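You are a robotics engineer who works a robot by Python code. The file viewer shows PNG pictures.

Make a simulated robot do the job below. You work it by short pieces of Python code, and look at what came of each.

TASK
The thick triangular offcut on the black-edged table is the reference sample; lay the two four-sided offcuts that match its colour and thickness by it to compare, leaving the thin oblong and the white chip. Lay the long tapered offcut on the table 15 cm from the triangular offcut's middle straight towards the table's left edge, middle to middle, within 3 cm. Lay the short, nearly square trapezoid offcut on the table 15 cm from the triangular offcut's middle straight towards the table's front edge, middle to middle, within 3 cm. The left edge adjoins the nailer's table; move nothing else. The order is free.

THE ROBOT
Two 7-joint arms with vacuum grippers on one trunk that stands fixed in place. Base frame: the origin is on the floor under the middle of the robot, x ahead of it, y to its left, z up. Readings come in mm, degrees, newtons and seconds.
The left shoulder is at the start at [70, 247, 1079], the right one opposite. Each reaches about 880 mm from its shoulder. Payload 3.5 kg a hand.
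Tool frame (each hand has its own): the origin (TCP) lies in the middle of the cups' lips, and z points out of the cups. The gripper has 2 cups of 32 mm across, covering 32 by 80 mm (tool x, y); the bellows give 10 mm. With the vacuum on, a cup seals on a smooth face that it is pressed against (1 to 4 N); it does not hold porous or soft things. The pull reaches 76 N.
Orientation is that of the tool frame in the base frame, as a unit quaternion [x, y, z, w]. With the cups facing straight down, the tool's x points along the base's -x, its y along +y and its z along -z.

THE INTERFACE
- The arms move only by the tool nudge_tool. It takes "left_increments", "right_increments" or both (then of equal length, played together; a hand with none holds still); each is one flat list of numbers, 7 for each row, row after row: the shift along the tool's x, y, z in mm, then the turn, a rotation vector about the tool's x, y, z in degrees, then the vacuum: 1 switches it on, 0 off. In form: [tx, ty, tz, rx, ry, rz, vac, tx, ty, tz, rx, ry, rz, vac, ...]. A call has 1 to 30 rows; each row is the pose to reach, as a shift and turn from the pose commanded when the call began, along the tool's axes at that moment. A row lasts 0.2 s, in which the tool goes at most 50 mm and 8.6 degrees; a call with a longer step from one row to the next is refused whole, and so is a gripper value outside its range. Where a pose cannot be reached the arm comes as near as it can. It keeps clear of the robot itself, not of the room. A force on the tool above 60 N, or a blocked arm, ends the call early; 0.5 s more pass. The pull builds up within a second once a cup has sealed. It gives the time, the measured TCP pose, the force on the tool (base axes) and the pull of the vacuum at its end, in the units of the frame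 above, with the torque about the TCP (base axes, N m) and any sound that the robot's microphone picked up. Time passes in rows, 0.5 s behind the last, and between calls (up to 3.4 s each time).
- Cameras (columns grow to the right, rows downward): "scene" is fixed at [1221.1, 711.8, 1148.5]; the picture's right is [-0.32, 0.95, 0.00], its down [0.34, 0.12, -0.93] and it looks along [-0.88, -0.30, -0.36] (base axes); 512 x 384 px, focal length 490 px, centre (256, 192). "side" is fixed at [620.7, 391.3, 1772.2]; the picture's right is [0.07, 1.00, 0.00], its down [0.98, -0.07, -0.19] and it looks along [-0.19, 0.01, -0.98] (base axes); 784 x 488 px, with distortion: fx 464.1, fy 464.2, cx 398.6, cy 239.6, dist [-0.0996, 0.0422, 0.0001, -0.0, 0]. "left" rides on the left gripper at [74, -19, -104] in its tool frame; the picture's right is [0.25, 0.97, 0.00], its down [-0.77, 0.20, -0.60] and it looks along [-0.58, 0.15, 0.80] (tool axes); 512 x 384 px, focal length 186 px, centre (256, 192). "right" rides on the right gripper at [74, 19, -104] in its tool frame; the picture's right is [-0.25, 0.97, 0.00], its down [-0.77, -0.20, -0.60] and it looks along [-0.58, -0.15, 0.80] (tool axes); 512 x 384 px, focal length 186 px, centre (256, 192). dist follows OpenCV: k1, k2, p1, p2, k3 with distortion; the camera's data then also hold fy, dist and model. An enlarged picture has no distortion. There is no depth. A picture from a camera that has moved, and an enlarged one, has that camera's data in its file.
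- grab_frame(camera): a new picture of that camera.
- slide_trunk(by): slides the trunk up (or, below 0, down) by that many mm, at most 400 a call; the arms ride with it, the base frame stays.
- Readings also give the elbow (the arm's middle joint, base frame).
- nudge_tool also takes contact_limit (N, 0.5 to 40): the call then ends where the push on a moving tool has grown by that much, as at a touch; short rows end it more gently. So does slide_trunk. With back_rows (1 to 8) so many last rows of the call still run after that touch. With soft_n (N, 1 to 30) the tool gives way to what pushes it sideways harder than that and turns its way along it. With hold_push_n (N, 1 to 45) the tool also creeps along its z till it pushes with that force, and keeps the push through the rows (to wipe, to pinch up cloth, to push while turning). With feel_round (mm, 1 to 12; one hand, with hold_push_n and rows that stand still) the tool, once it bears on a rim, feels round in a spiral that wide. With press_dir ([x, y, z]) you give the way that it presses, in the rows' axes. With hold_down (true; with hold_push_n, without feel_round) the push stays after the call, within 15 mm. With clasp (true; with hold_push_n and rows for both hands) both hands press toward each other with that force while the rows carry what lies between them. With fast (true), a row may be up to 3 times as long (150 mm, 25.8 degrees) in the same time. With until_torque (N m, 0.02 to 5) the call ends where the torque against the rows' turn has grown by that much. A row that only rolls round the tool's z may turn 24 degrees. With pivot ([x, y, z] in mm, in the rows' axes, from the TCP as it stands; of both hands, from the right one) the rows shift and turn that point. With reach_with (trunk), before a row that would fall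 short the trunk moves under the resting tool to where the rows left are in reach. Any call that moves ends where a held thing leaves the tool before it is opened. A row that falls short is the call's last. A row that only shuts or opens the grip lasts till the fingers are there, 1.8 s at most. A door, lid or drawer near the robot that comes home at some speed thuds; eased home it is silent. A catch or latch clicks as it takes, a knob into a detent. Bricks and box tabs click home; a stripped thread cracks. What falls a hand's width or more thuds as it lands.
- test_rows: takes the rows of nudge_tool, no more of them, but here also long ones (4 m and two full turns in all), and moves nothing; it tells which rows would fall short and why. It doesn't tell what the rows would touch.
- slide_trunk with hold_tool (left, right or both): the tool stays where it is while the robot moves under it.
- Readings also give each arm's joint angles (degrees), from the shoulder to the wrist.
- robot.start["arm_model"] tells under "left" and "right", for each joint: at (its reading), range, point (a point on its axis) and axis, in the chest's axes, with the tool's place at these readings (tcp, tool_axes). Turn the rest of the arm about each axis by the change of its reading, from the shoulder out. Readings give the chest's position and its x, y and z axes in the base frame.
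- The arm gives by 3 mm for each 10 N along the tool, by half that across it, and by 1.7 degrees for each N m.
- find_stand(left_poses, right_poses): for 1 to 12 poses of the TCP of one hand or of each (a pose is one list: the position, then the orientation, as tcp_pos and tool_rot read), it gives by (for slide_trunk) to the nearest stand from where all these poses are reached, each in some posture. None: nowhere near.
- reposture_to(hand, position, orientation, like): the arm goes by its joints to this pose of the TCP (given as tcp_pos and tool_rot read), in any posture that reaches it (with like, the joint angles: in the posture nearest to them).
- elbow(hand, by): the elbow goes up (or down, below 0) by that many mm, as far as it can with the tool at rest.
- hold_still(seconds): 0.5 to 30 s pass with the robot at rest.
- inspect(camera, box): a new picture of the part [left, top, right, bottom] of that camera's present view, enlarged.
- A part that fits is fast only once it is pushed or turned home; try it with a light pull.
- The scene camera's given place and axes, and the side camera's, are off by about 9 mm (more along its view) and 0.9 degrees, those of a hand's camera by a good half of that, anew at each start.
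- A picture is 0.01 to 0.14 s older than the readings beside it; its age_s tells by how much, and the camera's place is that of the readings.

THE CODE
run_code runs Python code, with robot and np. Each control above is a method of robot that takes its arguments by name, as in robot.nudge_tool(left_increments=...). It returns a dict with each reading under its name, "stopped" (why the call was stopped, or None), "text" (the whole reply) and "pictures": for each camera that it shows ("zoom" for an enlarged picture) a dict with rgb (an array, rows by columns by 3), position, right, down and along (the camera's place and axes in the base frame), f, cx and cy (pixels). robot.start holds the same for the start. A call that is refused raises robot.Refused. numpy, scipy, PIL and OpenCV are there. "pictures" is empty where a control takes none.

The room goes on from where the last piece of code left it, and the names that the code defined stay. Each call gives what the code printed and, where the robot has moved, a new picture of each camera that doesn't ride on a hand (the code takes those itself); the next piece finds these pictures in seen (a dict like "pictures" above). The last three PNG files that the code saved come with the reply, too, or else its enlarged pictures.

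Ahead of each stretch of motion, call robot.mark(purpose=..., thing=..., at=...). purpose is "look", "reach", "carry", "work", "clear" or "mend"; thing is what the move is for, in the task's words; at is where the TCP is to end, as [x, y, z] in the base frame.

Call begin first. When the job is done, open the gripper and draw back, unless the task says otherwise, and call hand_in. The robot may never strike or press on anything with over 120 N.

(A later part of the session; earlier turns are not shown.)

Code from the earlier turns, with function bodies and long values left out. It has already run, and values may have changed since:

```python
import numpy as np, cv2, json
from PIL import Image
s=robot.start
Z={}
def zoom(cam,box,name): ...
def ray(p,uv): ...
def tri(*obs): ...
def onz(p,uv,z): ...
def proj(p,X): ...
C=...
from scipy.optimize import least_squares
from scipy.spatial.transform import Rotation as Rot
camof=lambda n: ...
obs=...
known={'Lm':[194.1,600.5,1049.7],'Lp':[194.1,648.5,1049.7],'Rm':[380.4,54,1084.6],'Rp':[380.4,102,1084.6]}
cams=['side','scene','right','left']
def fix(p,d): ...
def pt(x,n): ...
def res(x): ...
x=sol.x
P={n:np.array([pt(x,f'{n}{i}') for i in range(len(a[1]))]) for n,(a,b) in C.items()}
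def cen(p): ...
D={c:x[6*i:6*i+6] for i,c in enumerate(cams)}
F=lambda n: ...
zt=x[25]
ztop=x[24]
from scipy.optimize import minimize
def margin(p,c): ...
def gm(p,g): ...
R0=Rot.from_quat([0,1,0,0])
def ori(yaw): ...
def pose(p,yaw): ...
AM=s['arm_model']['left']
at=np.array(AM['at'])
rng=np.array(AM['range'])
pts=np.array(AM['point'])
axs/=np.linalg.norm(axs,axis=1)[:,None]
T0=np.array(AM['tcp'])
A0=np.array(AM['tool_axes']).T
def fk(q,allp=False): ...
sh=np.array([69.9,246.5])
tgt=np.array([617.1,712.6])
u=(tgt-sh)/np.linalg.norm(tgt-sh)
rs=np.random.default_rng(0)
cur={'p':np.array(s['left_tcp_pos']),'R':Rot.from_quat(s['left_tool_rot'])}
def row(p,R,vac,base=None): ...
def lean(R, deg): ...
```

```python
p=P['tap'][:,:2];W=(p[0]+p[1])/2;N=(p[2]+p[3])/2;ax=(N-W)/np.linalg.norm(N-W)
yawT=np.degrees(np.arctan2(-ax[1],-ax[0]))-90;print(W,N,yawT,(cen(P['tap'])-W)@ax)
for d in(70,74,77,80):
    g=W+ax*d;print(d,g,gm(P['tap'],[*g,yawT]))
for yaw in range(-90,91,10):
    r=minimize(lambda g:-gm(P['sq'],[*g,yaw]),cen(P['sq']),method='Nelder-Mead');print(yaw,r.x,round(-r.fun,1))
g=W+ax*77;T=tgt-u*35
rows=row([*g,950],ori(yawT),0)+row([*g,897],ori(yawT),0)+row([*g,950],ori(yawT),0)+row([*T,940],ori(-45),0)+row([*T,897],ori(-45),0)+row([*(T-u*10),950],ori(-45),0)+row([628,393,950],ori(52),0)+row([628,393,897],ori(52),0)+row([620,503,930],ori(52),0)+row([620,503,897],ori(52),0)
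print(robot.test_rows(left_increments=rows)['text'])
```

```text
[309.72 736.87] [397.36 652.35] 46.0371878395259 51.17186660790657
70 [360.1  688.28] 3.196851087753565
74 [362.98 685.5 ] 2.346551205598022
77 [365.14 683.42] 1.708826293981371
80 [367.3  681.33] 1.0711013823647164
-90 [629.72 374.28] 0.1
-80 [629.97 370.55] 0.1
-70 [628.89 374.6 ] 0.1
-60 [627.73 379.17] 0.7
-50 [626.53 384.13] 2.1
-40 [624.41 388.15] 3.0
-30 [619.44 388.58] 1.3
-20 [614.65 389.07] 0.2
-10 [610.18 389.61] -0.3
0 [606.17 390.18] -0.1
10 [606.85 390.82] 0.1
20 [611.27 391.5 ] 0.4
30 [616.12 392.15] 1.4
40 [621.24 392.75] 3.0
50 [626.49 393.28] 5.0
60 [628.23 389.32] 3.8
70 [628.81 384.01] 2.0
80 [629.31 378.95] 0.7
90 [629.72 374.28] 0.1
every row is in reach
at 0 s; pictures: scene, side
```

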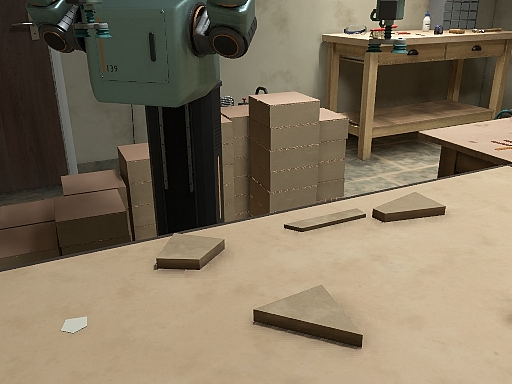

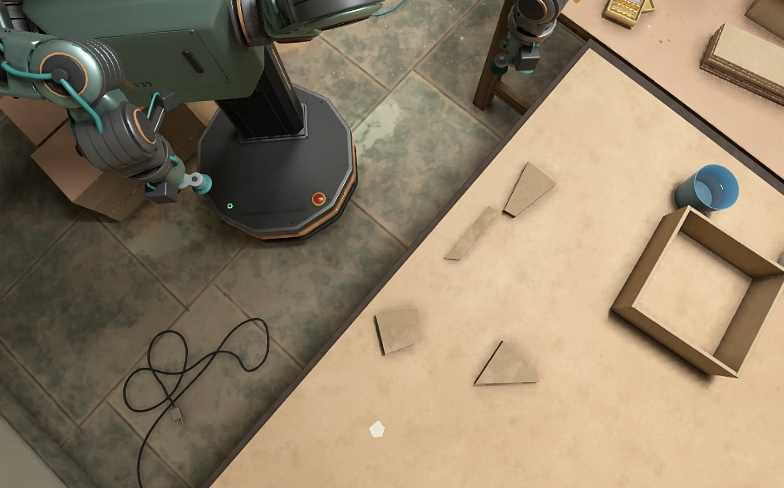

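```python
from scipy.spatial.transform import Slerp
def upd(r):
    global last
    last=r;cur['p']=np.array(r['left_tcp_pos'],float);cur['R']=Rot.from_quat(r['left_tool_rot'])
def brief(r):
    print({k:r[k] for k in('clock','stopped','left_tcp_pos','left_tool_rot','left_wrist_force','left_wrist_torque','left_pull','left_joint angles','chest position') if k in r})
def bez(ctrl,t):
    c=[np.array(a,float) for a in ctrl]
    while len(c)>1:c=[a*(1-t)+b*t for a,b in zip(c,c[1:])]
    return c[0]
def path(ctrl,R1,vac,n,r0=0,r1=1):
    ctrl=[cur['p']]+list(ctrl);ts=np.linspace(0,1,400);pp=np.array([bez(ctrl,t) for t in ts])
    L=np.r_[0,np.cumsum(np.linalg.norm(np.diff(pp,axis=0),axis=1))];L/=L[-1]
    sl=Slerp([0,1],Rot.concatenate([cur['R'],R1]));rows=[];out=[]
    for i in range(1,n+1):
        t=i/n;a=.35*t+.65*(1-np.cos(np.pi*t))/2
        p=bez(ctrl,np.interp(a,L,ts));k=np.clip((t-r0)/(r1-r0),0,1);k=.6*k+.4*(1-np.cos(np.pi*k))/2
        rows+=row(p,sl(min(k,1)),vac);out.append(p)
    return rows,np.array(out)
gT=W+ax*76
robot.mark(purpose='reach',thing='long tapered offcut',at=[float(gT[0]),float(gT[1]),float(ztop)])
r=robot.slide_trunk(by=-100);upd(r);brief(r)
rows,o=path([[*gT,920],[*gT,822]],ori(yawT),0,9,0,.9)
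t=robot.test_rows(left_increments=rows)['text'];print(t)
if 'every row' in t:
    r=robot.nudge_tool(left_increments=rows);upd(r);brief(r)
    zoom('left',[136,100,376,280],'l_h1')
    zoom('scene',[355,150,475,240],'c_h1')
    zoom('side',[480,150,576,230],'s_h1')
```

```text
{'clock': 1.8, 'stopped': None, 'left_tcp_pos': [195.5, 623.5, 951.2], 'left_tool_rot': [0.0, 1.0, 0.0, 0.0], 'left_wrist_force': [-0.6, 1.4, 0.4], 'left_wrist_torque': [-0.03, 0.0, 0.03], 'left_pull': 0.0, 'left_joint angles': [144.9, 12.3, -100.1, 111.2, -59.3, -46.0, -51.8], 'chest position': [-0.3, -0.1, 980.8]}
every row is in reach
{'clock': 4.1, 'stopped': None, 'left_tcp_pos': [364.7, 685.2, 820.9], 'left_tool_rot': [-0.392, 0.92, 0.001, -0.002], 'left_wrist_force': [0.3, -0.3, -0.6], 'left_wrist_torque': [0.0, 0.04, -0.01], 'left_pull': 0.1, 'left_joint angles': [136.4, 26.4, -65.0, 88.4, -40.7, -41.8, 11.6], 'chest position': [-0.1, 0.1, 980.8]}
l_h1 {'position': array([325.8, 618.5, 926.2]), 'right': array([-0.87,  0.49,  0.  ]), 'down': array([0.39, 0.7 , 0.6 ]), 'along': array([ 0.29,  0.53, -0.8 ]), 'f': 397.4, 'cx': 256.0, 'cy': 196.3, 'age_s': 0.026, 'rgb': (384, 512, 3)}
c_h1 {'position': array([1221.1,  711.8, 1148.5]), 'right': array([-0.32,  0.95,  0.  ]), 'down': array([ 0.34,  0.12, -0.93]), 'along': array([-0.88, -0.3 , -0.36]), 'f': 2089.8, 'cx': -422.4, 'cy': 179.2, 'age_s': 0.082, 'rgb': (384, 512, 3)}
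s_h1 {'position': array([ 620.7,  391.3, 1772.2]), 'right': array([0.07, 1.  , 0.  ]), 'down': array([ 0.98, -0.07, -0.19]), 'along': array([-0.19,  0.01, -0.98]), 'f': 2779.5, 'cx': -393.1, 'cy': 546.2, 'age_s': 0.102, 'rgb': (488, 784, 3)}
at 4 s; pictures: scene, side, l_h1.png, c_h1.png, s_h1.png
```

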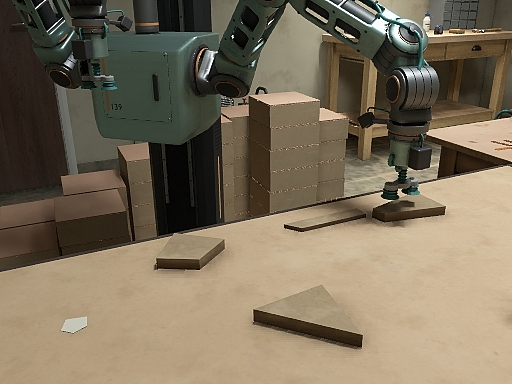

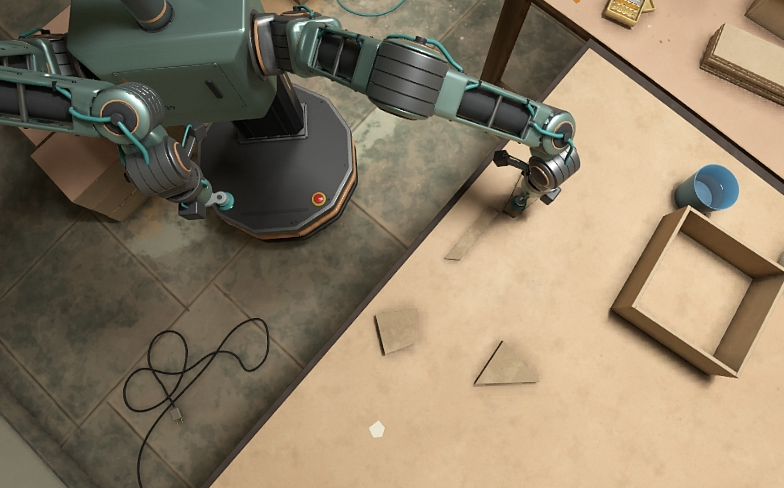

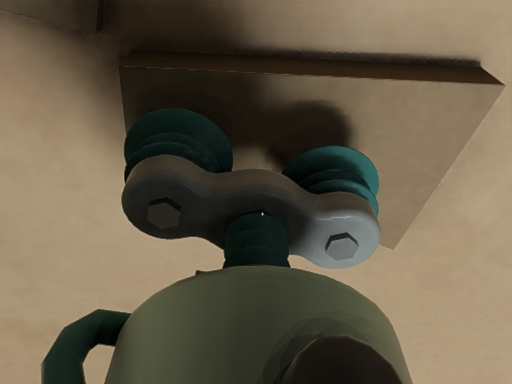

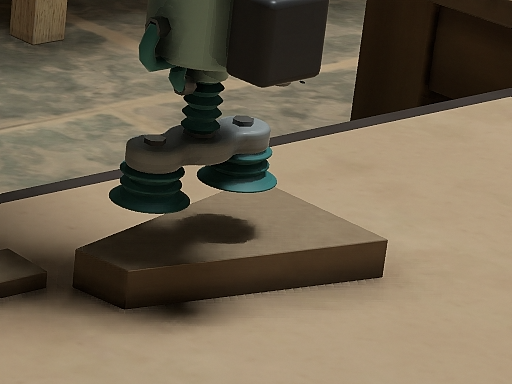

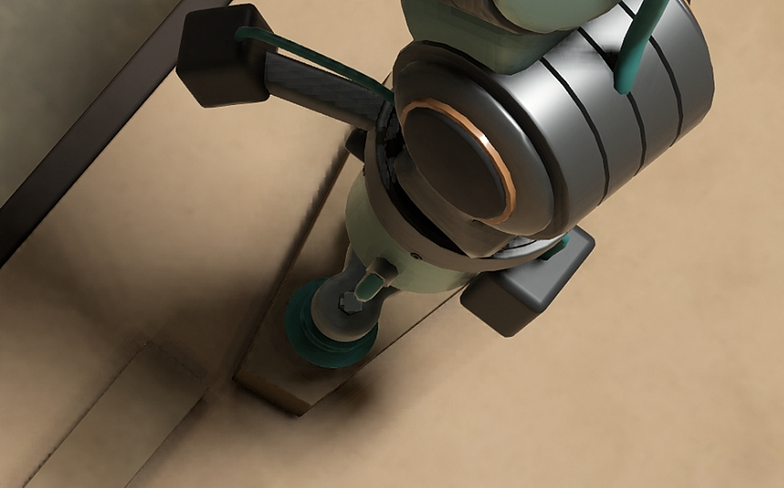

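```python
def overlay(name,q,polys,out,sc=2):
    im=cv2.resize(Z[name]['rgb'],None,fx=sc,fy=sc,interpolation=cv2.INTER_CUBIC)
    im=(255*(im/255.)**.7).astype(np.uint8)
    for pl,col in polys:
        a=np.array([proj(q,X) for X in pl])*sc
        cv2.polylines(im,[np.round(a*8).astype(np.int32)],True,col,1,cv2.LINE_AA,3)
    Image.fromarray(im).save(out)
def cupc(sg,p=None,R=None):
    p=cur['p'] if p is None else p;R=cur['R'] if R is None else R
    return p+R.apply([0,24*sg,0])
def ring(sg,dz=0):
    return [cur['p']+cur['R'].apply([16*np.cos(a),24*sg+16*np.sin(a),dz]) for a in np.linspace(0,2*np.pi,40)]
# hand camera offsets in the camera's own frame
def fixc(p,d):
    B=np.array([p['right'],p['down'],p['along']]).T
    return fix(p,np.r_[B@d[:3],B@d[3:]])
known['H1m']=cupc(-1);known['H1p']=cupc(1)
obs2=obs+[('H1m','c_h1',(149,198)),('H1p','c_h1',(237,179)),('H1m','s_h1',(332,322)),
('tap3','l_h1',(120,67)),('tap0','l_h1',(505,85)),('tap1','l_h1',(393,249)),('tapb3','l_h1',(133,50)),('tapb0','l_h1',(480,66))]
# lip outline points seen by the left camera (start pose)
lip=[('l_tap','Lm',uv) for uv in[(94,138),(108,102),(160,83),(210,95),(245,128),(256,158)]]+[('l_tap','Lp',uv) for uv in[(333,172),(360,150),(410,139),(455,153),(475,188)]]
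def res2(x):
    r=[]
    for n,c,uv in obs2:
        i=cams.index(camof(c));q=fixc(Z[c],x[6*i:6*i+6])
        r+=list((proj(q,pt(x,n))-np.array(uv))/(2.5 if n in known else 1.5))
    for c,n,uv in lip:
        q=fixc(Z[c],x[18:24]);k=np.array(known[n]);r.append((np.linalg.norm(onz(q,uv,k[2])-k)-16)/.6)
    for i,c in enumerate(cams):
        k=1 if i<2 else .55
        r+=list(x[6*i:6*i+3]/(6*k))+list(x[6*i+3:6*i+6]/(.55*k))
    return np.array(r)
def refit():
    global x,P,D,F,ztop,zt
    sol=least_squares(res2,x,loss='soft_l1');x=sol.x
    print(x[:24].reshape(4,6),x[24:26],sol.cost)
    r=res2(x)
    for j,(n,c,uv) in enumerate(obs2):
        if np.abs(r[2*j:2*j+2]).max()>1.5:print(n,c,r[2*j:2*j+2])
    print('lip',r[2*len(obs2):2*len(obs2)+len(lip)])
    P={n:np.array([pt(x,f'{n}{i}') for i in range(len(a[1]))]) for n,(a,b) in C.items()}
    D={c:x[6*i:6*i+6] for i,c in enumerate(cams)};F=lambda n:fixc(Z[n],D[camof(n)]);ztop,zt=x[24:26]
    for n,p in P.items():print(n,p[:,:2].tolist(),cen(p))
refit()
p=P['tap'][:,:2];W=(p[0]+p[1])/2;N=(p[2]+p[3])/2;ax=(N-W)/np.linalg.norm(N-W)
yawT=np.degrees(np.arctan2(-ax[1],-ax[0]))-90;gT=W+ax*76;print(gT,yawT,gm(P['tap'],[*gT,yawT]),gm(P['tap'],[*cur['p'][:2],46.1]))
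dz=cur['p'][2]-ztop
for n in('l_h1','c_h1','s_h1'):
    overlay(n,F(n),[(P['tap'],(255,0,0)),(ring(1),(255,255,0)),(ring(-1),(255,255,0)),(ring(1,dz),(0,255,0)),(ring(-1,dz),(0,255,0))],'o_'+n+'.png')
```

```text
[[ 5.2   4.3   1.82 -0.11 -0.17  0.04]
 [ 2.71  0.37 -2.19 -0.14 -0.65  0.36]
 [-3.74 -1.43 -2.57  0.08  0.17  0.05]
 [ 0.56  2.64  5.26 -0.06  0.34  0.19]] [795.41 778.41] 19.931272810599932
Lm s_lcup [0.92 1.73]
Lp s_lcup [-0.46  1.9 ]
H1m s_h1 [0.89 2.37]
lip [ 0.19  0.69 -0.5  -0.87 -0.68  0.41  0.83  0.2  -0.48 -0.08  0.18]
tri [[665.0408390857187, 607.6479503061064], [746.6711635581318, 540.4992320092813], [753.6650901562284, 674.0740292109908]] [721.79 607.41]
sq [[590.6855184486972, 348.0022614083675], [583.8915127163049, 433.44661325122246], [656.1117904860191, 423.8640566303872], [672.7832660987799, 361.85446627468184]] [624.03 390.66]
tap [[278.7732072664611, 708.8036537862644], [335.4812897987883, 765.2414076253243], [403.6550435379801, 664.2231393169671], [386.810411245644, 641.0153482501818]] [344.02 701.33]
[362.01 684.45] 46.229429795146245 2.1295103521135594 -0.46961711050360044
at 4 s; pictures: o_l_h1.png, o_c_h1.png, o_s_h1.png
```

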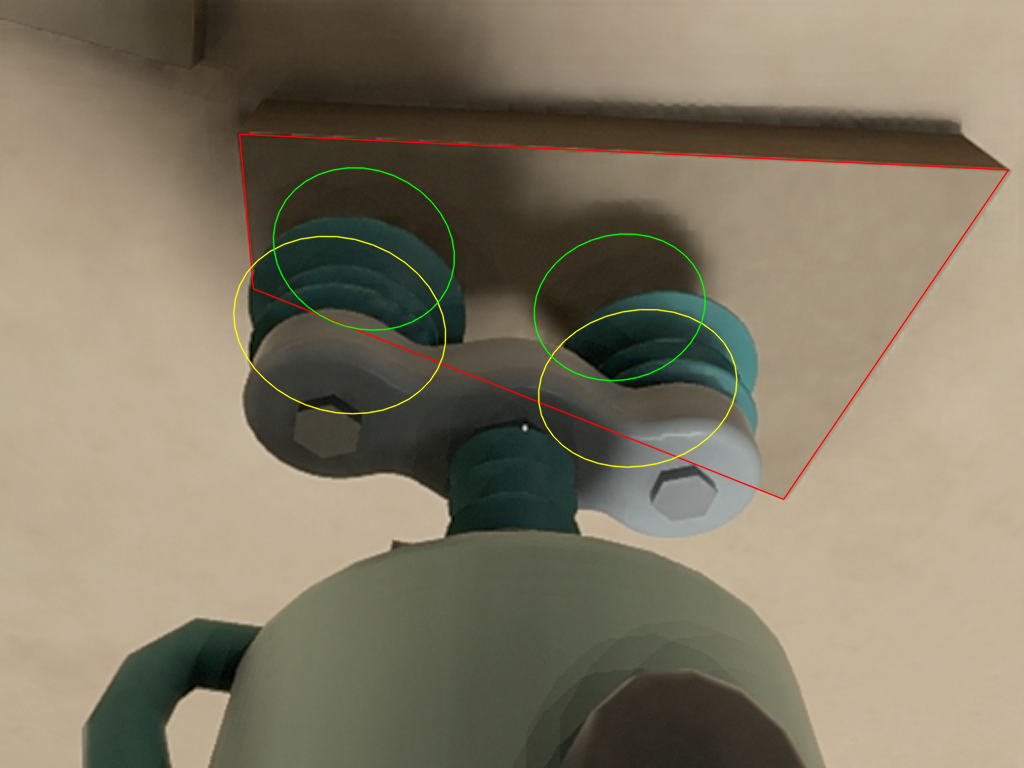

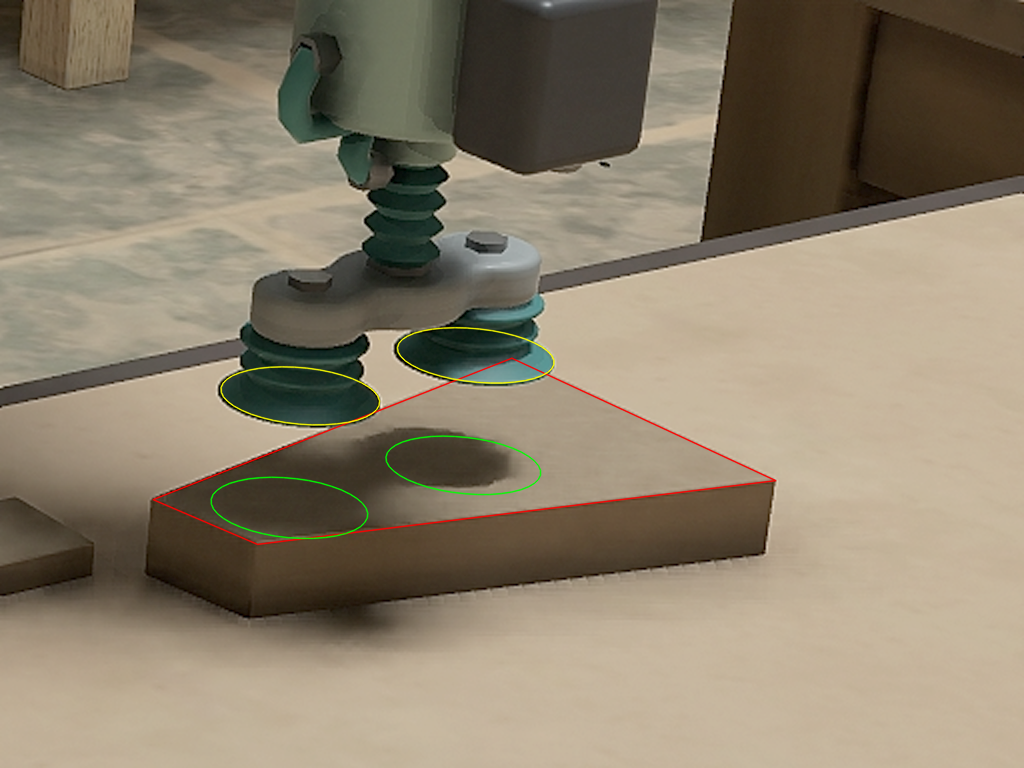

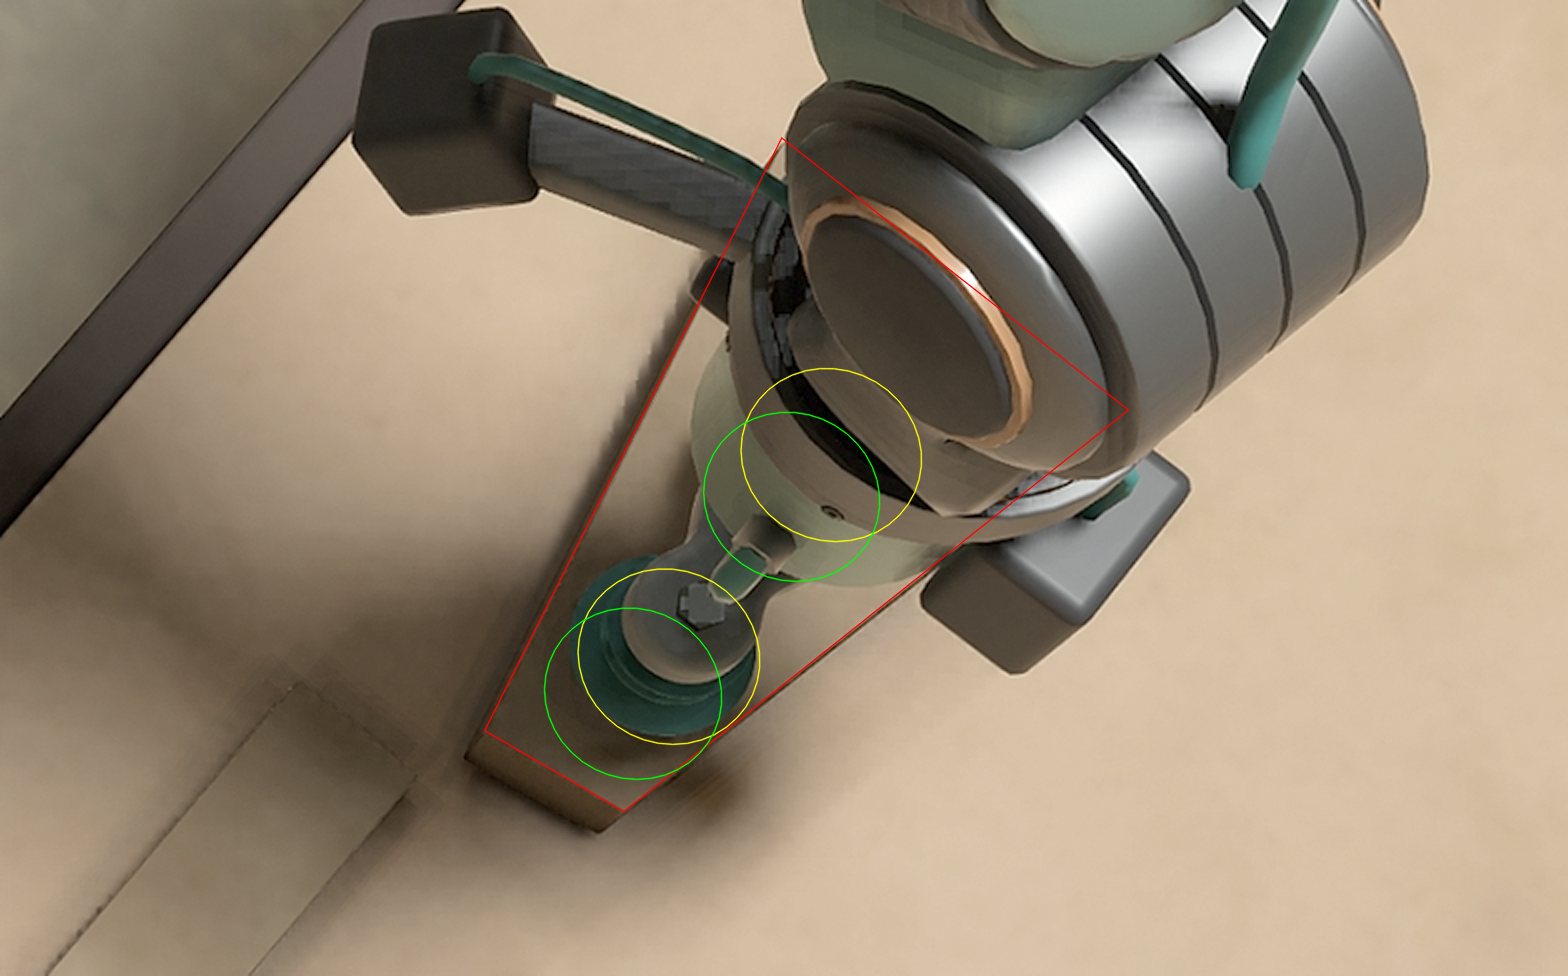

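```python
# shots: tool pose of the left hand for each picture
p0=s['pictures']['left'];Rs=Rot.from_quat(s['left_tool_rot'])
shots=[(np.array(s['left_tcp_pos']),Rs),(cur['p'].copy(),cur['R'])]
shotof={'l_0':0,'l_tap':0,'l_corner':0,'l_h1':1}
cupshot={'Lm':(0,-1),'Lp':(0,1),'H1m':(1,-1),'H1p':(1,1)}
nomax={k:Rs.inv().apply(p0[k]) for k in('right','down','along')}
NX=len(x)
def shot(y,i):
    d=y[NX+6*i:NX+6*i+6];return shots[i][0]+d[:3],Rot.from_rotvec(d[3:],degrees=True)*shots[i][1]
def cam3(y,c):
    i=cams.index(camof(c));q=dict(Z[c])
    if c in shotof:
        p,R=shot(y,shotof[c]);q['position']=p+R.apply([74,-19,-104])
        for k in nomax:q[k]=R.apply(nomax[k])
    return fixc(q,y[6*i:6*i+6])
def pt3(y,n):
    if n in cupshot:
        i,sg=cupshot[n];return cupc(sg,*shot(y,i))
    return pt(y,n)
def res3(y):
    r=[];Q={c:cam3(y,c) for c in set(o[1] for o in obs2)}
    for n,c,uv in obs2:r+=list((proj(Q[c],pt3(y,n))-np.array(uv))/(2 if n in cupshot or n in known else 1.5))
    for c,n,uv in lip:
        k=pt3(y,n);r.append((np.linalg.norm(onz(Q[c],uv,k[2])-k)-16.4)/.4)
    for i,c in enumerate(cams):
        k=1 if i<2 else .55
        r+=list(y[6*i:6*i+3]/(6*k))+list(y[6*i+3:6*i+6]/(.55*k))
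    for i in range(len(shots)):
        d=y[NX+6*i:NX+6*i+6];r+=list(d[:3]/1.0)+list(d[3:]/.15)
    return np.array(r)
y=np.r_[x,np.zeros(12)]
def refit3():
    global y,P,F,ztop,zt
    sol=least_squares(res3,y,loss='soft_l1');y=sol.x
    print(y[:24].reshape(4,6),y[24:26],y[NX:].reshape(-1,6),sol.cost)
    r=res3(y)
    for j,(n,c,uv) in enumerate(obs2):
        if np.abs(r[2*j:2*j+2]).max()>1.5:print(n,c,r[2*j:2*j+2])
    P={n:np.array([pt(y,f'{n}{i}') for i in range(len(a[1]))]) for n,(a,b) in C.items()}
    F=lambda n:cam3(y,n);ztop,zt=y[24:26]
    for n,p in P.items():print(n,p[:,:2].round(1).tolist(),cen(p))
refit3()
p=P['tap'][:,:2];W=(p[0]+p[1])/2;N=(p[2]+p[3])/2;ax=(N-W)/np.linalg.norm(N-W)
yawT=np.degrees(np.arctan2(-ax[1],-ax[0]))-90;gT=W+ax*76
pt_,Rt_=shot(y,1);print('grip',gT,yawT,gm(P['tap'],[*gT,yawT]),'now',pt_,gm(P['tap'],[*pt_[:2],46.1]))
def ring2(sg,p,R,dz=0):return [p+R.apply([16*np.cos(a),24*sg+16*np.sin(a),dz]) for a in np.linspace(0,2*np.pi,40)]
dz=pt_[2]-ztop
overlay('l_h1',F('l_h1'),[(P['tap'],(255,0,0))]+[(ring2(sg,pt_,Rt_,d),c) for sg in(1,-1) for d,c in((0,(255,255,0)),(dz,(0,255,0)))],'o.png')
```

```text
[[ 3.09  3.91  1.12 -0.19 -0.04  0.16]
 [-0.08 -1.3  -3.1  -0.21 -0.49  0.38]
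 [-3.03 -0.55 -2.69  0.05  0.12  0.16]
 [-0.31  4.18  4.24 -0.27  0.26  0.31]] [796.92 779.88] [[ 0.37  0.17  0.9   0.08 -0.04  0.03]
 [-0.47 -0.31  0.08 -0.01  0.02 -0.03]] 14.928630659852114
tap0 l_tap [-1.48  2.43]
tri [[666.7, 607.0], [748.0, 539.7], [755.3, 673.2]] [723.34 606.62]
sq [[591.7, 347.7], [585.2, 433.1], [657.4, 423.4], [673.9, 361.4]] [625.19 390.27]
tap [[281.7, 709.1], [338.1, 765.3], [405.7, 664.2], [389.1, 641.1]] [346.49 701.47]
grip [364.54 684.39] 45.98740549061807 1.8883467896393604 now [364.23 684.89 820.98] 1.8214608328639628
at 4 s; pictures: o.png
```

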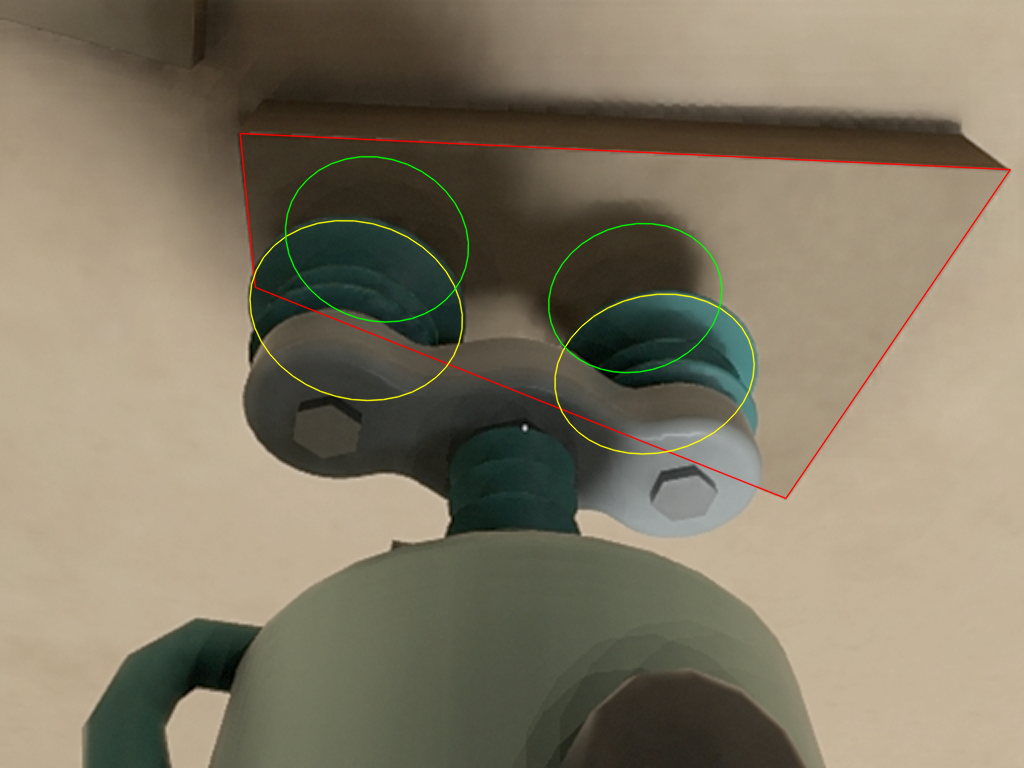

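```python
robot.mark(purpose='reach',thing='long tapered offcut',at=[float(gT[0]),float(gT[1]),float(ztop)])
rows=[]
for d in(5,10,15,19,22,24.5,26.5,28.5,30.5):rows+=[0,0,d,0,0,0,1 if d>15 else 0]
r=robot.nudge_tool(left_increments=rows,contact_limit=5);upd(r);print(r['text'])
```

```text
clock: 6.3
left_tcp_pos: [363.7, 683.4, 798.8]
left_tool_rot: [-0.391, 0.92, 0.001, -0.002]
left_wrist_force: [-0.6, -0.2, -1.2]
left_wrist_torque: [0.03, 0.01, 0.03]
left_pull: 75.7
left_joint angles: [133.6, 27.3, -64.1, 88.7, -41.1, -38.8, 11.6]
left_elbow: [303.2, 436.6, 1177.4]
right_tcp_pos: [381.0, 76.5, 985.6]
right_tool_rot: [-0.001, 1.0, 0.0, 0.0]
right_wrist_force: [0.3, 0.3, 0.2]
right_wrist_torque: [-0.02, 0.0, 0.04]
right_pull: 0.1
right_joint angles: [145.4, -4.1, 76.2, 95.7, 63.0, -52.9, 16.1]
right_elbow: [276.9, -192.1, 1268.3]
left joints allow a turn about the tool's z of: [200.0, -220.0]
trunk travel left (down, up): [-475.0, 365.0]
chest position: [0.1, -0.5, 978.1]
chest axes: [[1.0, 0.0, 0.0001], [0.0, 1.0, 0.0003], [-0.0001, -0.0003, 1.0]]
stopped in row 9 (left hand): the force on the tool changed by as much as was asked; the commanded pose now lies on the row's line, as far along as the tool got
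at 6 s; pictures: scene, side
```

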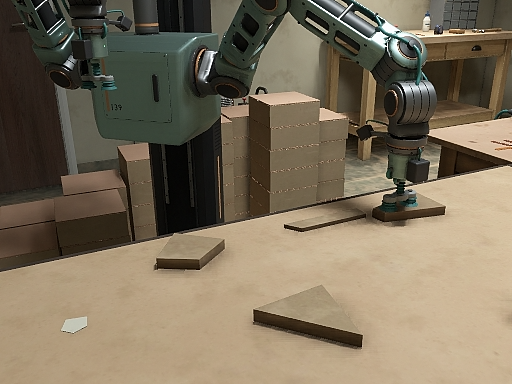

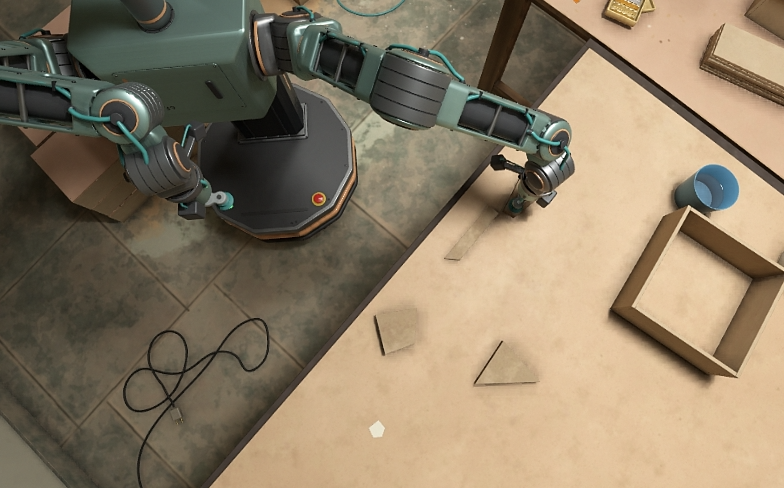

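```python
triC=cen(P['tri']);Lf=np.array([-1,1])/2**.5;Fr=np.array([-1,-1])/2**.5
tgt=triC+150*Lf;u=(tgt-sh)/np.linalg.norm(tgt-sh);T=tgt-u*34
yawP=np.degrees(np.arctan2(u[1],u[0]))-90
zg=cur['p'][2];c0=cur['p'].copy()
rows,o=path([[*c0[:2],880],[*(c0[:2]*.9+T*.1),880],[*(T-u*15),860],[*T,zg+14]],ori(yawP),1,18,.14,.95)
print(o.round(0).tolist(),yawP)
t=robot.test_rows(left_increments=rows)['text'];print(t)
if 'every row' in t:
    robot.mark(purpose='carry',thing='long tapered offcut',at=[float(T[0]),float(T[1]),float(zg)])
    r=robot.nudge_tool(left_increments=rows);upd(r);brief(r)
    zoom('left',[136,100,376,280],'l_h2')
    zoom('scene',[350,200,510,320],'c_h2')
    zoom('side',[490,270,610,370],'s_h2')
```

```text
[[364.0, 683.0, 806.0], [364.0, 683.0, 816.0], [366.0, 683.0, 828.0], [371.0, 683.0, 842.0], [382.0, 683.0, 855.0], [399.0, 683.0, 862.0], [419.0, 683.0, 866.0], [441.0, 684.0, 866.0], [462.0, 684.0, 864.0], [484.0, 684.0, 861.0], [505.0, 684.0, 857.0], [525.0, 685.0, 852.0], [543.0, 685.0, 846.0], [559.0, 686.0, 840.0], [572.0, 687.0, 833.0], [582.0, 688.0, 826.0], [589.0, 689.0, 819.0], [591.0, 691.0, 813.0]] -49.57987847854659
every row is in reach
{'clock': 10.3, 'stopped': None, 'left_tcp_pos': [592.0, 690.2, 812.3], 'left_tool_rot': [0.419, 0.908, -0.001, 0.002], 'left_wrist_force': [-0.2, 0.2, -1.0], 'left_wrist_torque': [0.0, 0.01, 0.01], 'left_pull': 75.7, 'left_joint angles': [102.8, 42.5, -11.7, 15.3, -28.1, -83.3, -65.3], 'chest position': [0.1, -0.2, 978.2]}
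l_h2 {'position': array([527.6, 733.9, 917.7]), 'right': array([ 0.57,  0.82, -0.  ]), 'down': array([ 0.65, -0.45,  0.61]), 'along': array([ 0.5 , -0.35, -0.79]), 'f': 397.4, 'cx': 256.0, 'cy': 196.3, 'age_s': 0.047, 'rgb': (384, 512, 3)}
c_h2 {'position': array([1221.1,  711.8, 1148.5]), 'right': array([-0.32,  0.95,  0.  ]), 'down': array([ 0.34,  0.12, -0.93]), 'along': array([-0.88, -0.3 , -0.36]), 'f': 1567.4, 'cx': -300.8, 'cy': -25.6, 'age_s': 0.07, 'rgb': (384, 512, 3)}
s_h2 {'position': array([ 620.7,  391.3, 1772.2]), 'right': array([0.07, 1.  , 0.  ]), 'down': array([ 0.98, -0.07, -0.19]), 'along': array([-0.19,  0.01, -0.98]), 'f': 2193.6, 'cx': -338.2, 'cy': -144.2, 'age_s': 0.09, 'rgb': (488, 784, 3)}
at 10 s; pictures: scene, side, l_h2.png, c_h2.png, s_h2.png
```

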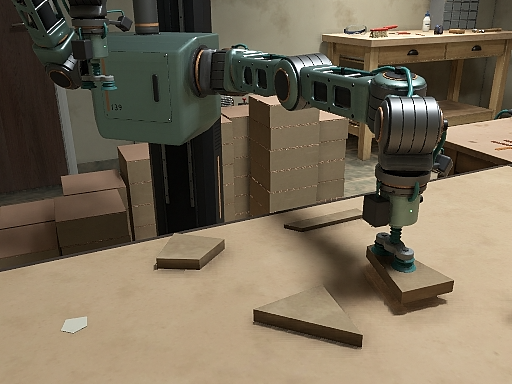

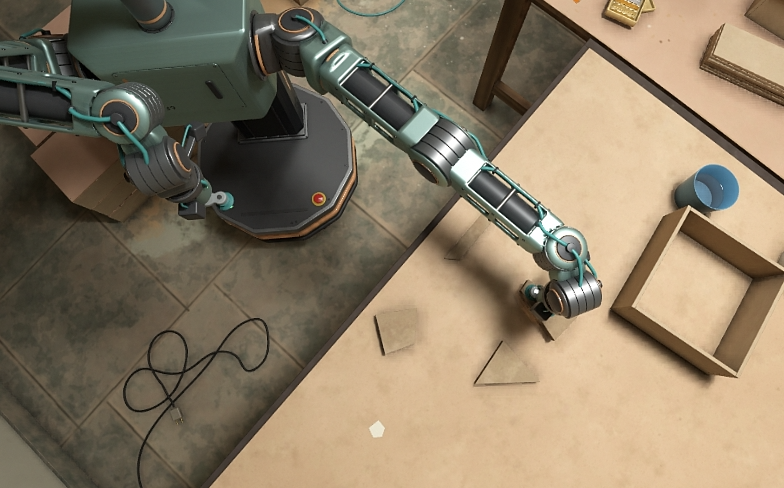

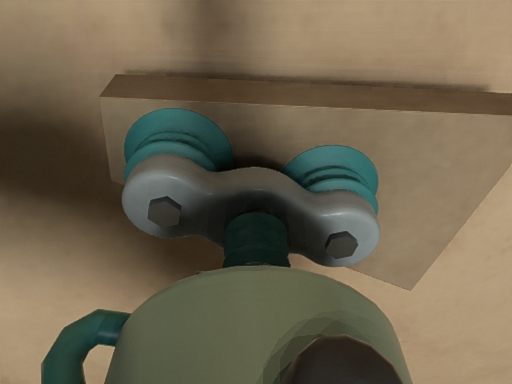

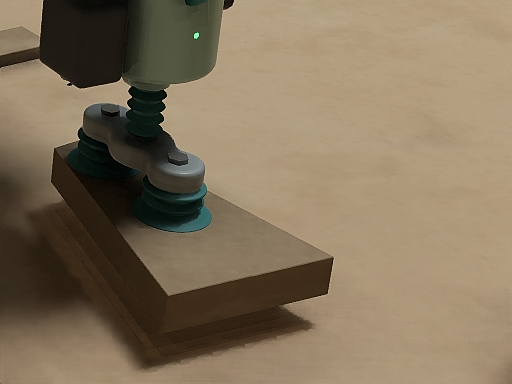

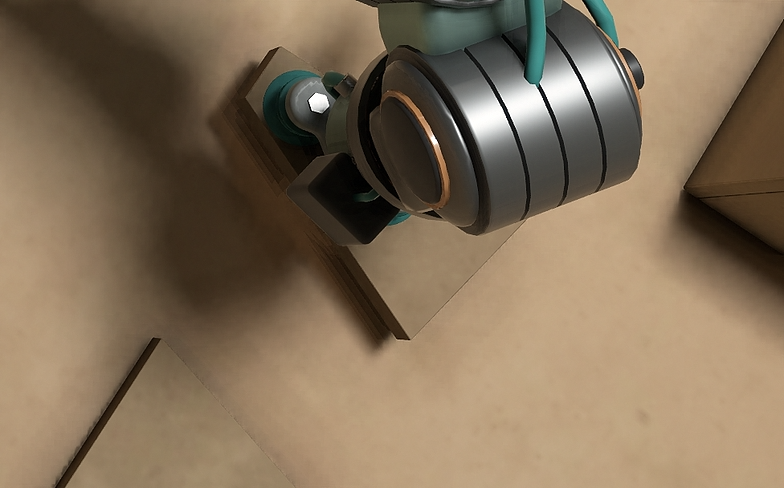

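```python
a1=tri((F('s_h2'),(410,340)),(F('c_h2'),(167,296)));a2=tri((F('s_h2'),(245,100)),(F('c_h2'),(55,148)))
zz=(a1[0][2]+a2[0][2])/2
q=np.array([onz(F('c_h2'),(333,258),zz),a1[0],a2[0],onz(F('s_h2'),(279,47),zz)])
print(a1,a2,q,cen(q),q.mean(0),'target',tgt,'err',cen(q)-tgt,q.mean(0)[:2]-tgt)
```

```text
(array([674.73, 709.61, 810.57]), [0.2, 0.2]) (array([567.76, 652.46, 811.75]), [0.4, 0.4]) [[626.52 770.63 811.16]
 [674.73 709.61 810.57]
 [567.76 652.46 811.75]
 [545.97 669.99 811.16]] [611.   707.21] [603.74 700.67 811.16] target [617.28 712.69] err [-6.28 -5.48] [-13.53 -12.01]
at 10 s; pictures: none, as the robot has not moved
```

```python
rows=[]
for d in(4.5,9,12,14.5,16.5,18.5,20.5):rows+=[0,0,d,0,0,0,1]
print(robot.test_rows(left_increments=rows)['text'])
r=robot.nudge_tool(left_increments=rows,contact_limit=4);upd(r);brief(r)
zoom('scene',[350,200,510,320],'c_h3')
```

```text
every row is in reach
{'clock': 12.1, 'stopped': "stopped in row 7 (left hand): the force on the tool changed by as much as was asked; the commanded pose now lies on the row's line, as far along as the tool got", 'left_tcp_pos': [592.4, 691.0, 798.7], 'left_tool_rot': [0.419, 0.908, 0.0, 0.003], 'left_wrist_force': [0.0, 0.2, -0.7], 'left_wrist_torque': [0.04, 0.01, -0.01], 'left_pull': 75.5, 'left_joint angles': [101.6, 42.4, -11.8, 16.0, -28.3, -81.4, -65.0], 'chest position': [0.1, -0.5, 978.1]}
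c_h3 {'position': array([1221.1,  711.8, 1148.5]), 'right': array([-0.32,  0.95,  0.  ]), 'down': array([ 0.34,  0.12, -0.93]), 'along': array([-0.88, -0.3 , -0.36]), 'f': 1567.4, 'cx': -300.8, 'cy': -25.6, 'age_s': 0.076, 'rgb': (384, 512, 3)}
at 12 s; pictures: scene, side, c_h3.png
```

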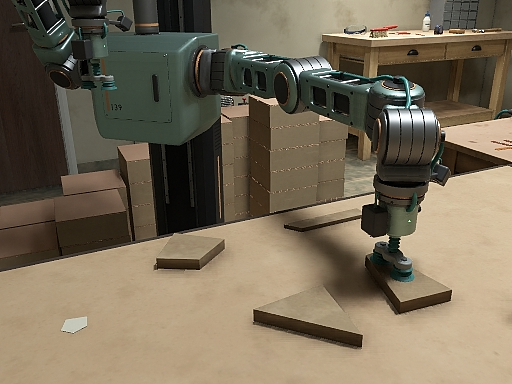

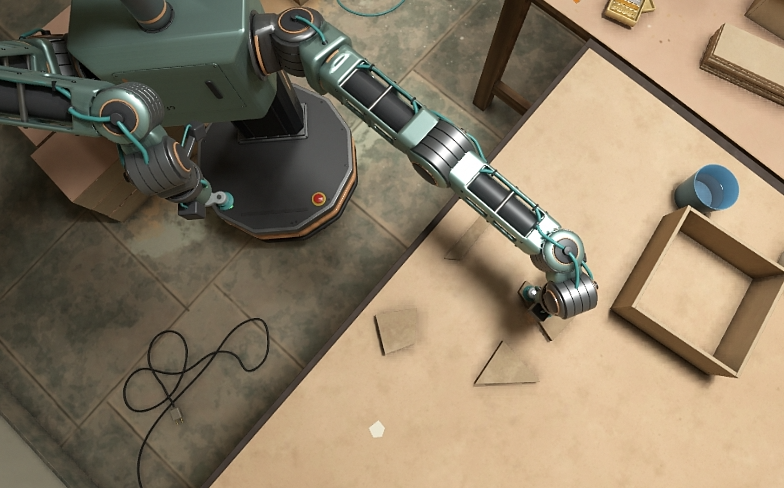

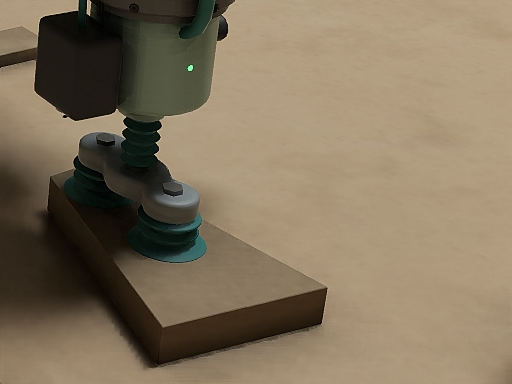

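```python
c0=cur['p'].copy()
robot.mark(purpose='clear',thing='long tapered offcut',at=[float(c0[0]),float(c0[1]),float(c0[2])])
r=robot.nudge_tool(left_increments=[0,0,0,0,0,0,0]*2);upd(r);brief(r)
rr=minimize(lambda g:-gm(P['sq'],g),[*cen(P['sq']),52],method='Nelder-Mead');gS=rr.x;print(gS,-rr.fun)
if r['left_pull']<2:
    rows,o=path([[*(c0[:2]-u*3),875],[c0[0]-10,c0[1]-40,870],[*gS[:2],875],[*gS[:2],821]],ori(gS[2]),0,18,.12,.97)
    print(o.round(0).tolist())
    t=robot.test_rows(left_increments=rows)['text'];print(t)
    if 'every row' in t:
        robot.mark(purpose='reach',thing='short, nearly square trapezoid offcut',at=[float(gS[0]),float(gS[1]),float(ztop)])
        r=robot.nudge_tool(left_increments=rows);upd(r);brief(r)
        zoom('left',[136,100,376,280],'l_h4')
        zoom('scene',[130,190,250,280],'c_h4')
        zoom('side',[490,270,610,370],'s_h4')
```

```text
{'clock': 13.2, 'stopped': None, 'left_tcp_pos': [591.1, 691.5, 798.7], 'left_tool_rot': [0.419, 0.908, -0.001, 0.002], 'left_wrist_force': [0.4, 0.3, -0.2], 'left_wrist_torque': [0.0, 0.02, -0.02], 'left_pull': 0.1, 'left_joint angles': [101.6, 42.5, -11.7, 15.9, -28.1, -81.5, -65.3], 'chest position': [-0.2, 0.9, 979.3]}
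[627.82 393.47  52.39] 5.637865075604768
[[591.0, 691.0, 807.0], [591.0, 689.0, 819.0], [590.0, 684.0, 833.0], [590.0, 672.0, 847.0], [592.0, 653.0, 856.0], [594.0, 630.0, 861.0], [596.0, 606.0, 864.0], [599.0, 580.0, 865.0], [603.0, 554.0, 865.0], [607.0, 527.0, 864.0], [610.0, 502.0, 862.0], [614.0, 477.0, 859.0], [618.0, 455.0, 855.0], [621.0, 435.0, 850.0], [624.0, 417.0, 844.0], [626.0, 404.0, 837.0], [627.0, 396.0, 829.0], [628.0, 393.0, 821.0]]
every row is in reach
{'clock': 17.3, 'stopped': None, 'left_tcp_pos': [628.8, 393.4, 818.7], 'left_tool_rot': [-0.44, 0.898, 0.001, 0.002], 'left_wrist_force': [0.4, -0.1, -1.1], 'left_wrist_torque': [0.0, 0.01, -0.01], 'left_pull': 0.0, 'left_joint angles': [129.5, 6.2, -20.3, 76.9, -18.8, -51.6, 49.5], 'chest position': [1.5, 0.1, 979.6]}
l_h4 {'position': array([598.4, 322. , 923. ]), 'right': array([-0.92,  0.39,  0.  ]), 'down': array([0.31, 0.73, 0.61]), 'along': array([ 0.24,  0.56, -0.79]), 'f': 397.4, 'cx': 256.0, 'cy': 196.3, 'age_s': 0.023, 'rgb': (384, 512, 3)}
c_h4 {'position': array([1221.1,  711.8, 1148.5]), 'right': array([-0.32,  0.95,  0.  ]), 'down': array([ 0.34,  0.12, -0.93]), 'along': array([-0.88, -0.3 , -0.36]), 'f': 2089.8, 'cx': 537.6, 'cy': 8.5, 'age_s': 0.079, 'rgb': (384, 512, 3)}
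s_h4 {'position': array([ 620.7,  391.3, 1772.2]), 'right': array([0.07, 1.  , 0.  ]), 'down': array([ 0.98, -0.07, -0.19]), 'along': array([-0.19,  0.01, -0.98]), 'f': 2193.6, 'cx': -338.2, 'cy': -144.2, 'age_s': 0.098, 'rgb': (488, 784, 3)}
at 17 s; pictures: scene, side, l_h4.png, c_h4.png, s_h4.png
```

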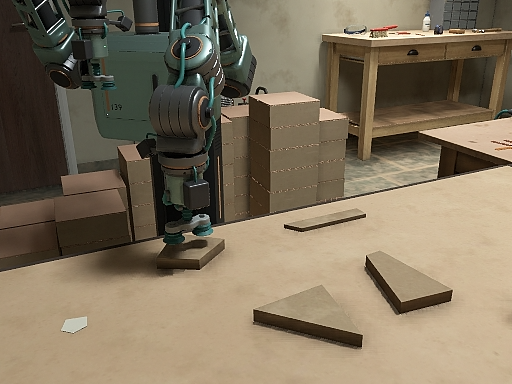

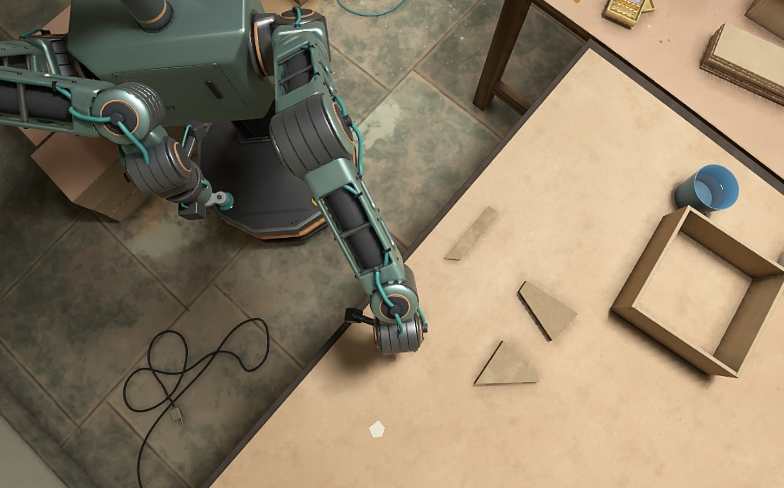

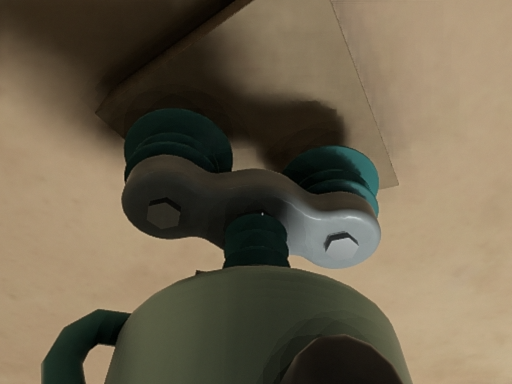

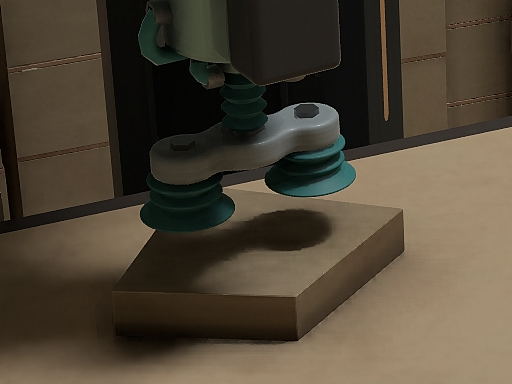

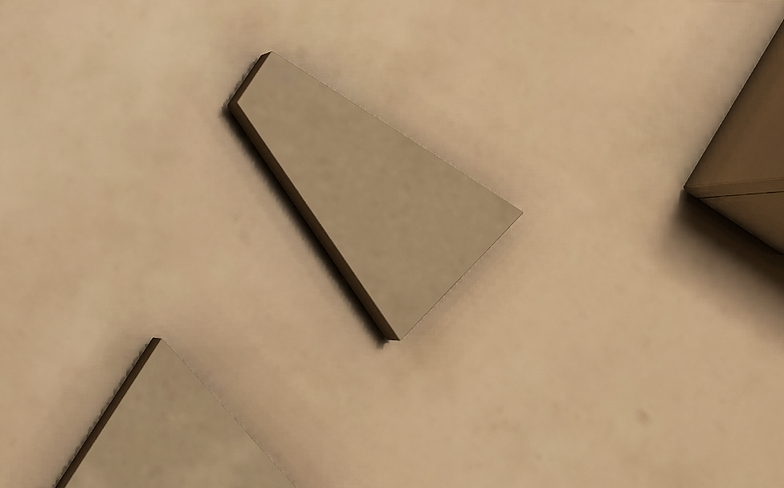

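```python
q=np.array([onz(F('s_h4'),uv,ztop) for uv in[(523,212),(400,340),(237,103),(272,51)]]);print(q,cen(q),'err',cen(q)-tgt)
q=dict(Z['l_h4']);q['position']=cur['p']+cur['R'].apply([74,-19,-104])
for k in nomax:q[k]=cur['R'].apply(nomax[k])
q=fixc(q,y[18:24])
print(onz(q,(96,113),ztop)-P['sq'][3],onz(q,(398,185),ztop)-P['sq'][1])
dz=cur['p'][2]-ztop
pl=[(P['sq'],(255,0,0))]+[(ring2(sg,cur['p'],cur['R'],d),c) for sg in(1,-1) for d,c in((0,(255,255,0)),(dz,(0,255,0)))]
overlay('l_h4',q,pl,'o1.png');overlay('c_h4',F('c_h4'),pl,'o2.png')
```

```text
[[624.83 771.27 796.92]
 [675.08 709.93 796.92]
 [568.02 652.37 796.92]
 [546.33 670.76 796.92]] [610.76 707.58] err [-6.52 -5.11]
[0.29 0.91 0.  ] [0.37 0.73 0.  ]
at 17 s; pictures: o1.png, o2.png
```

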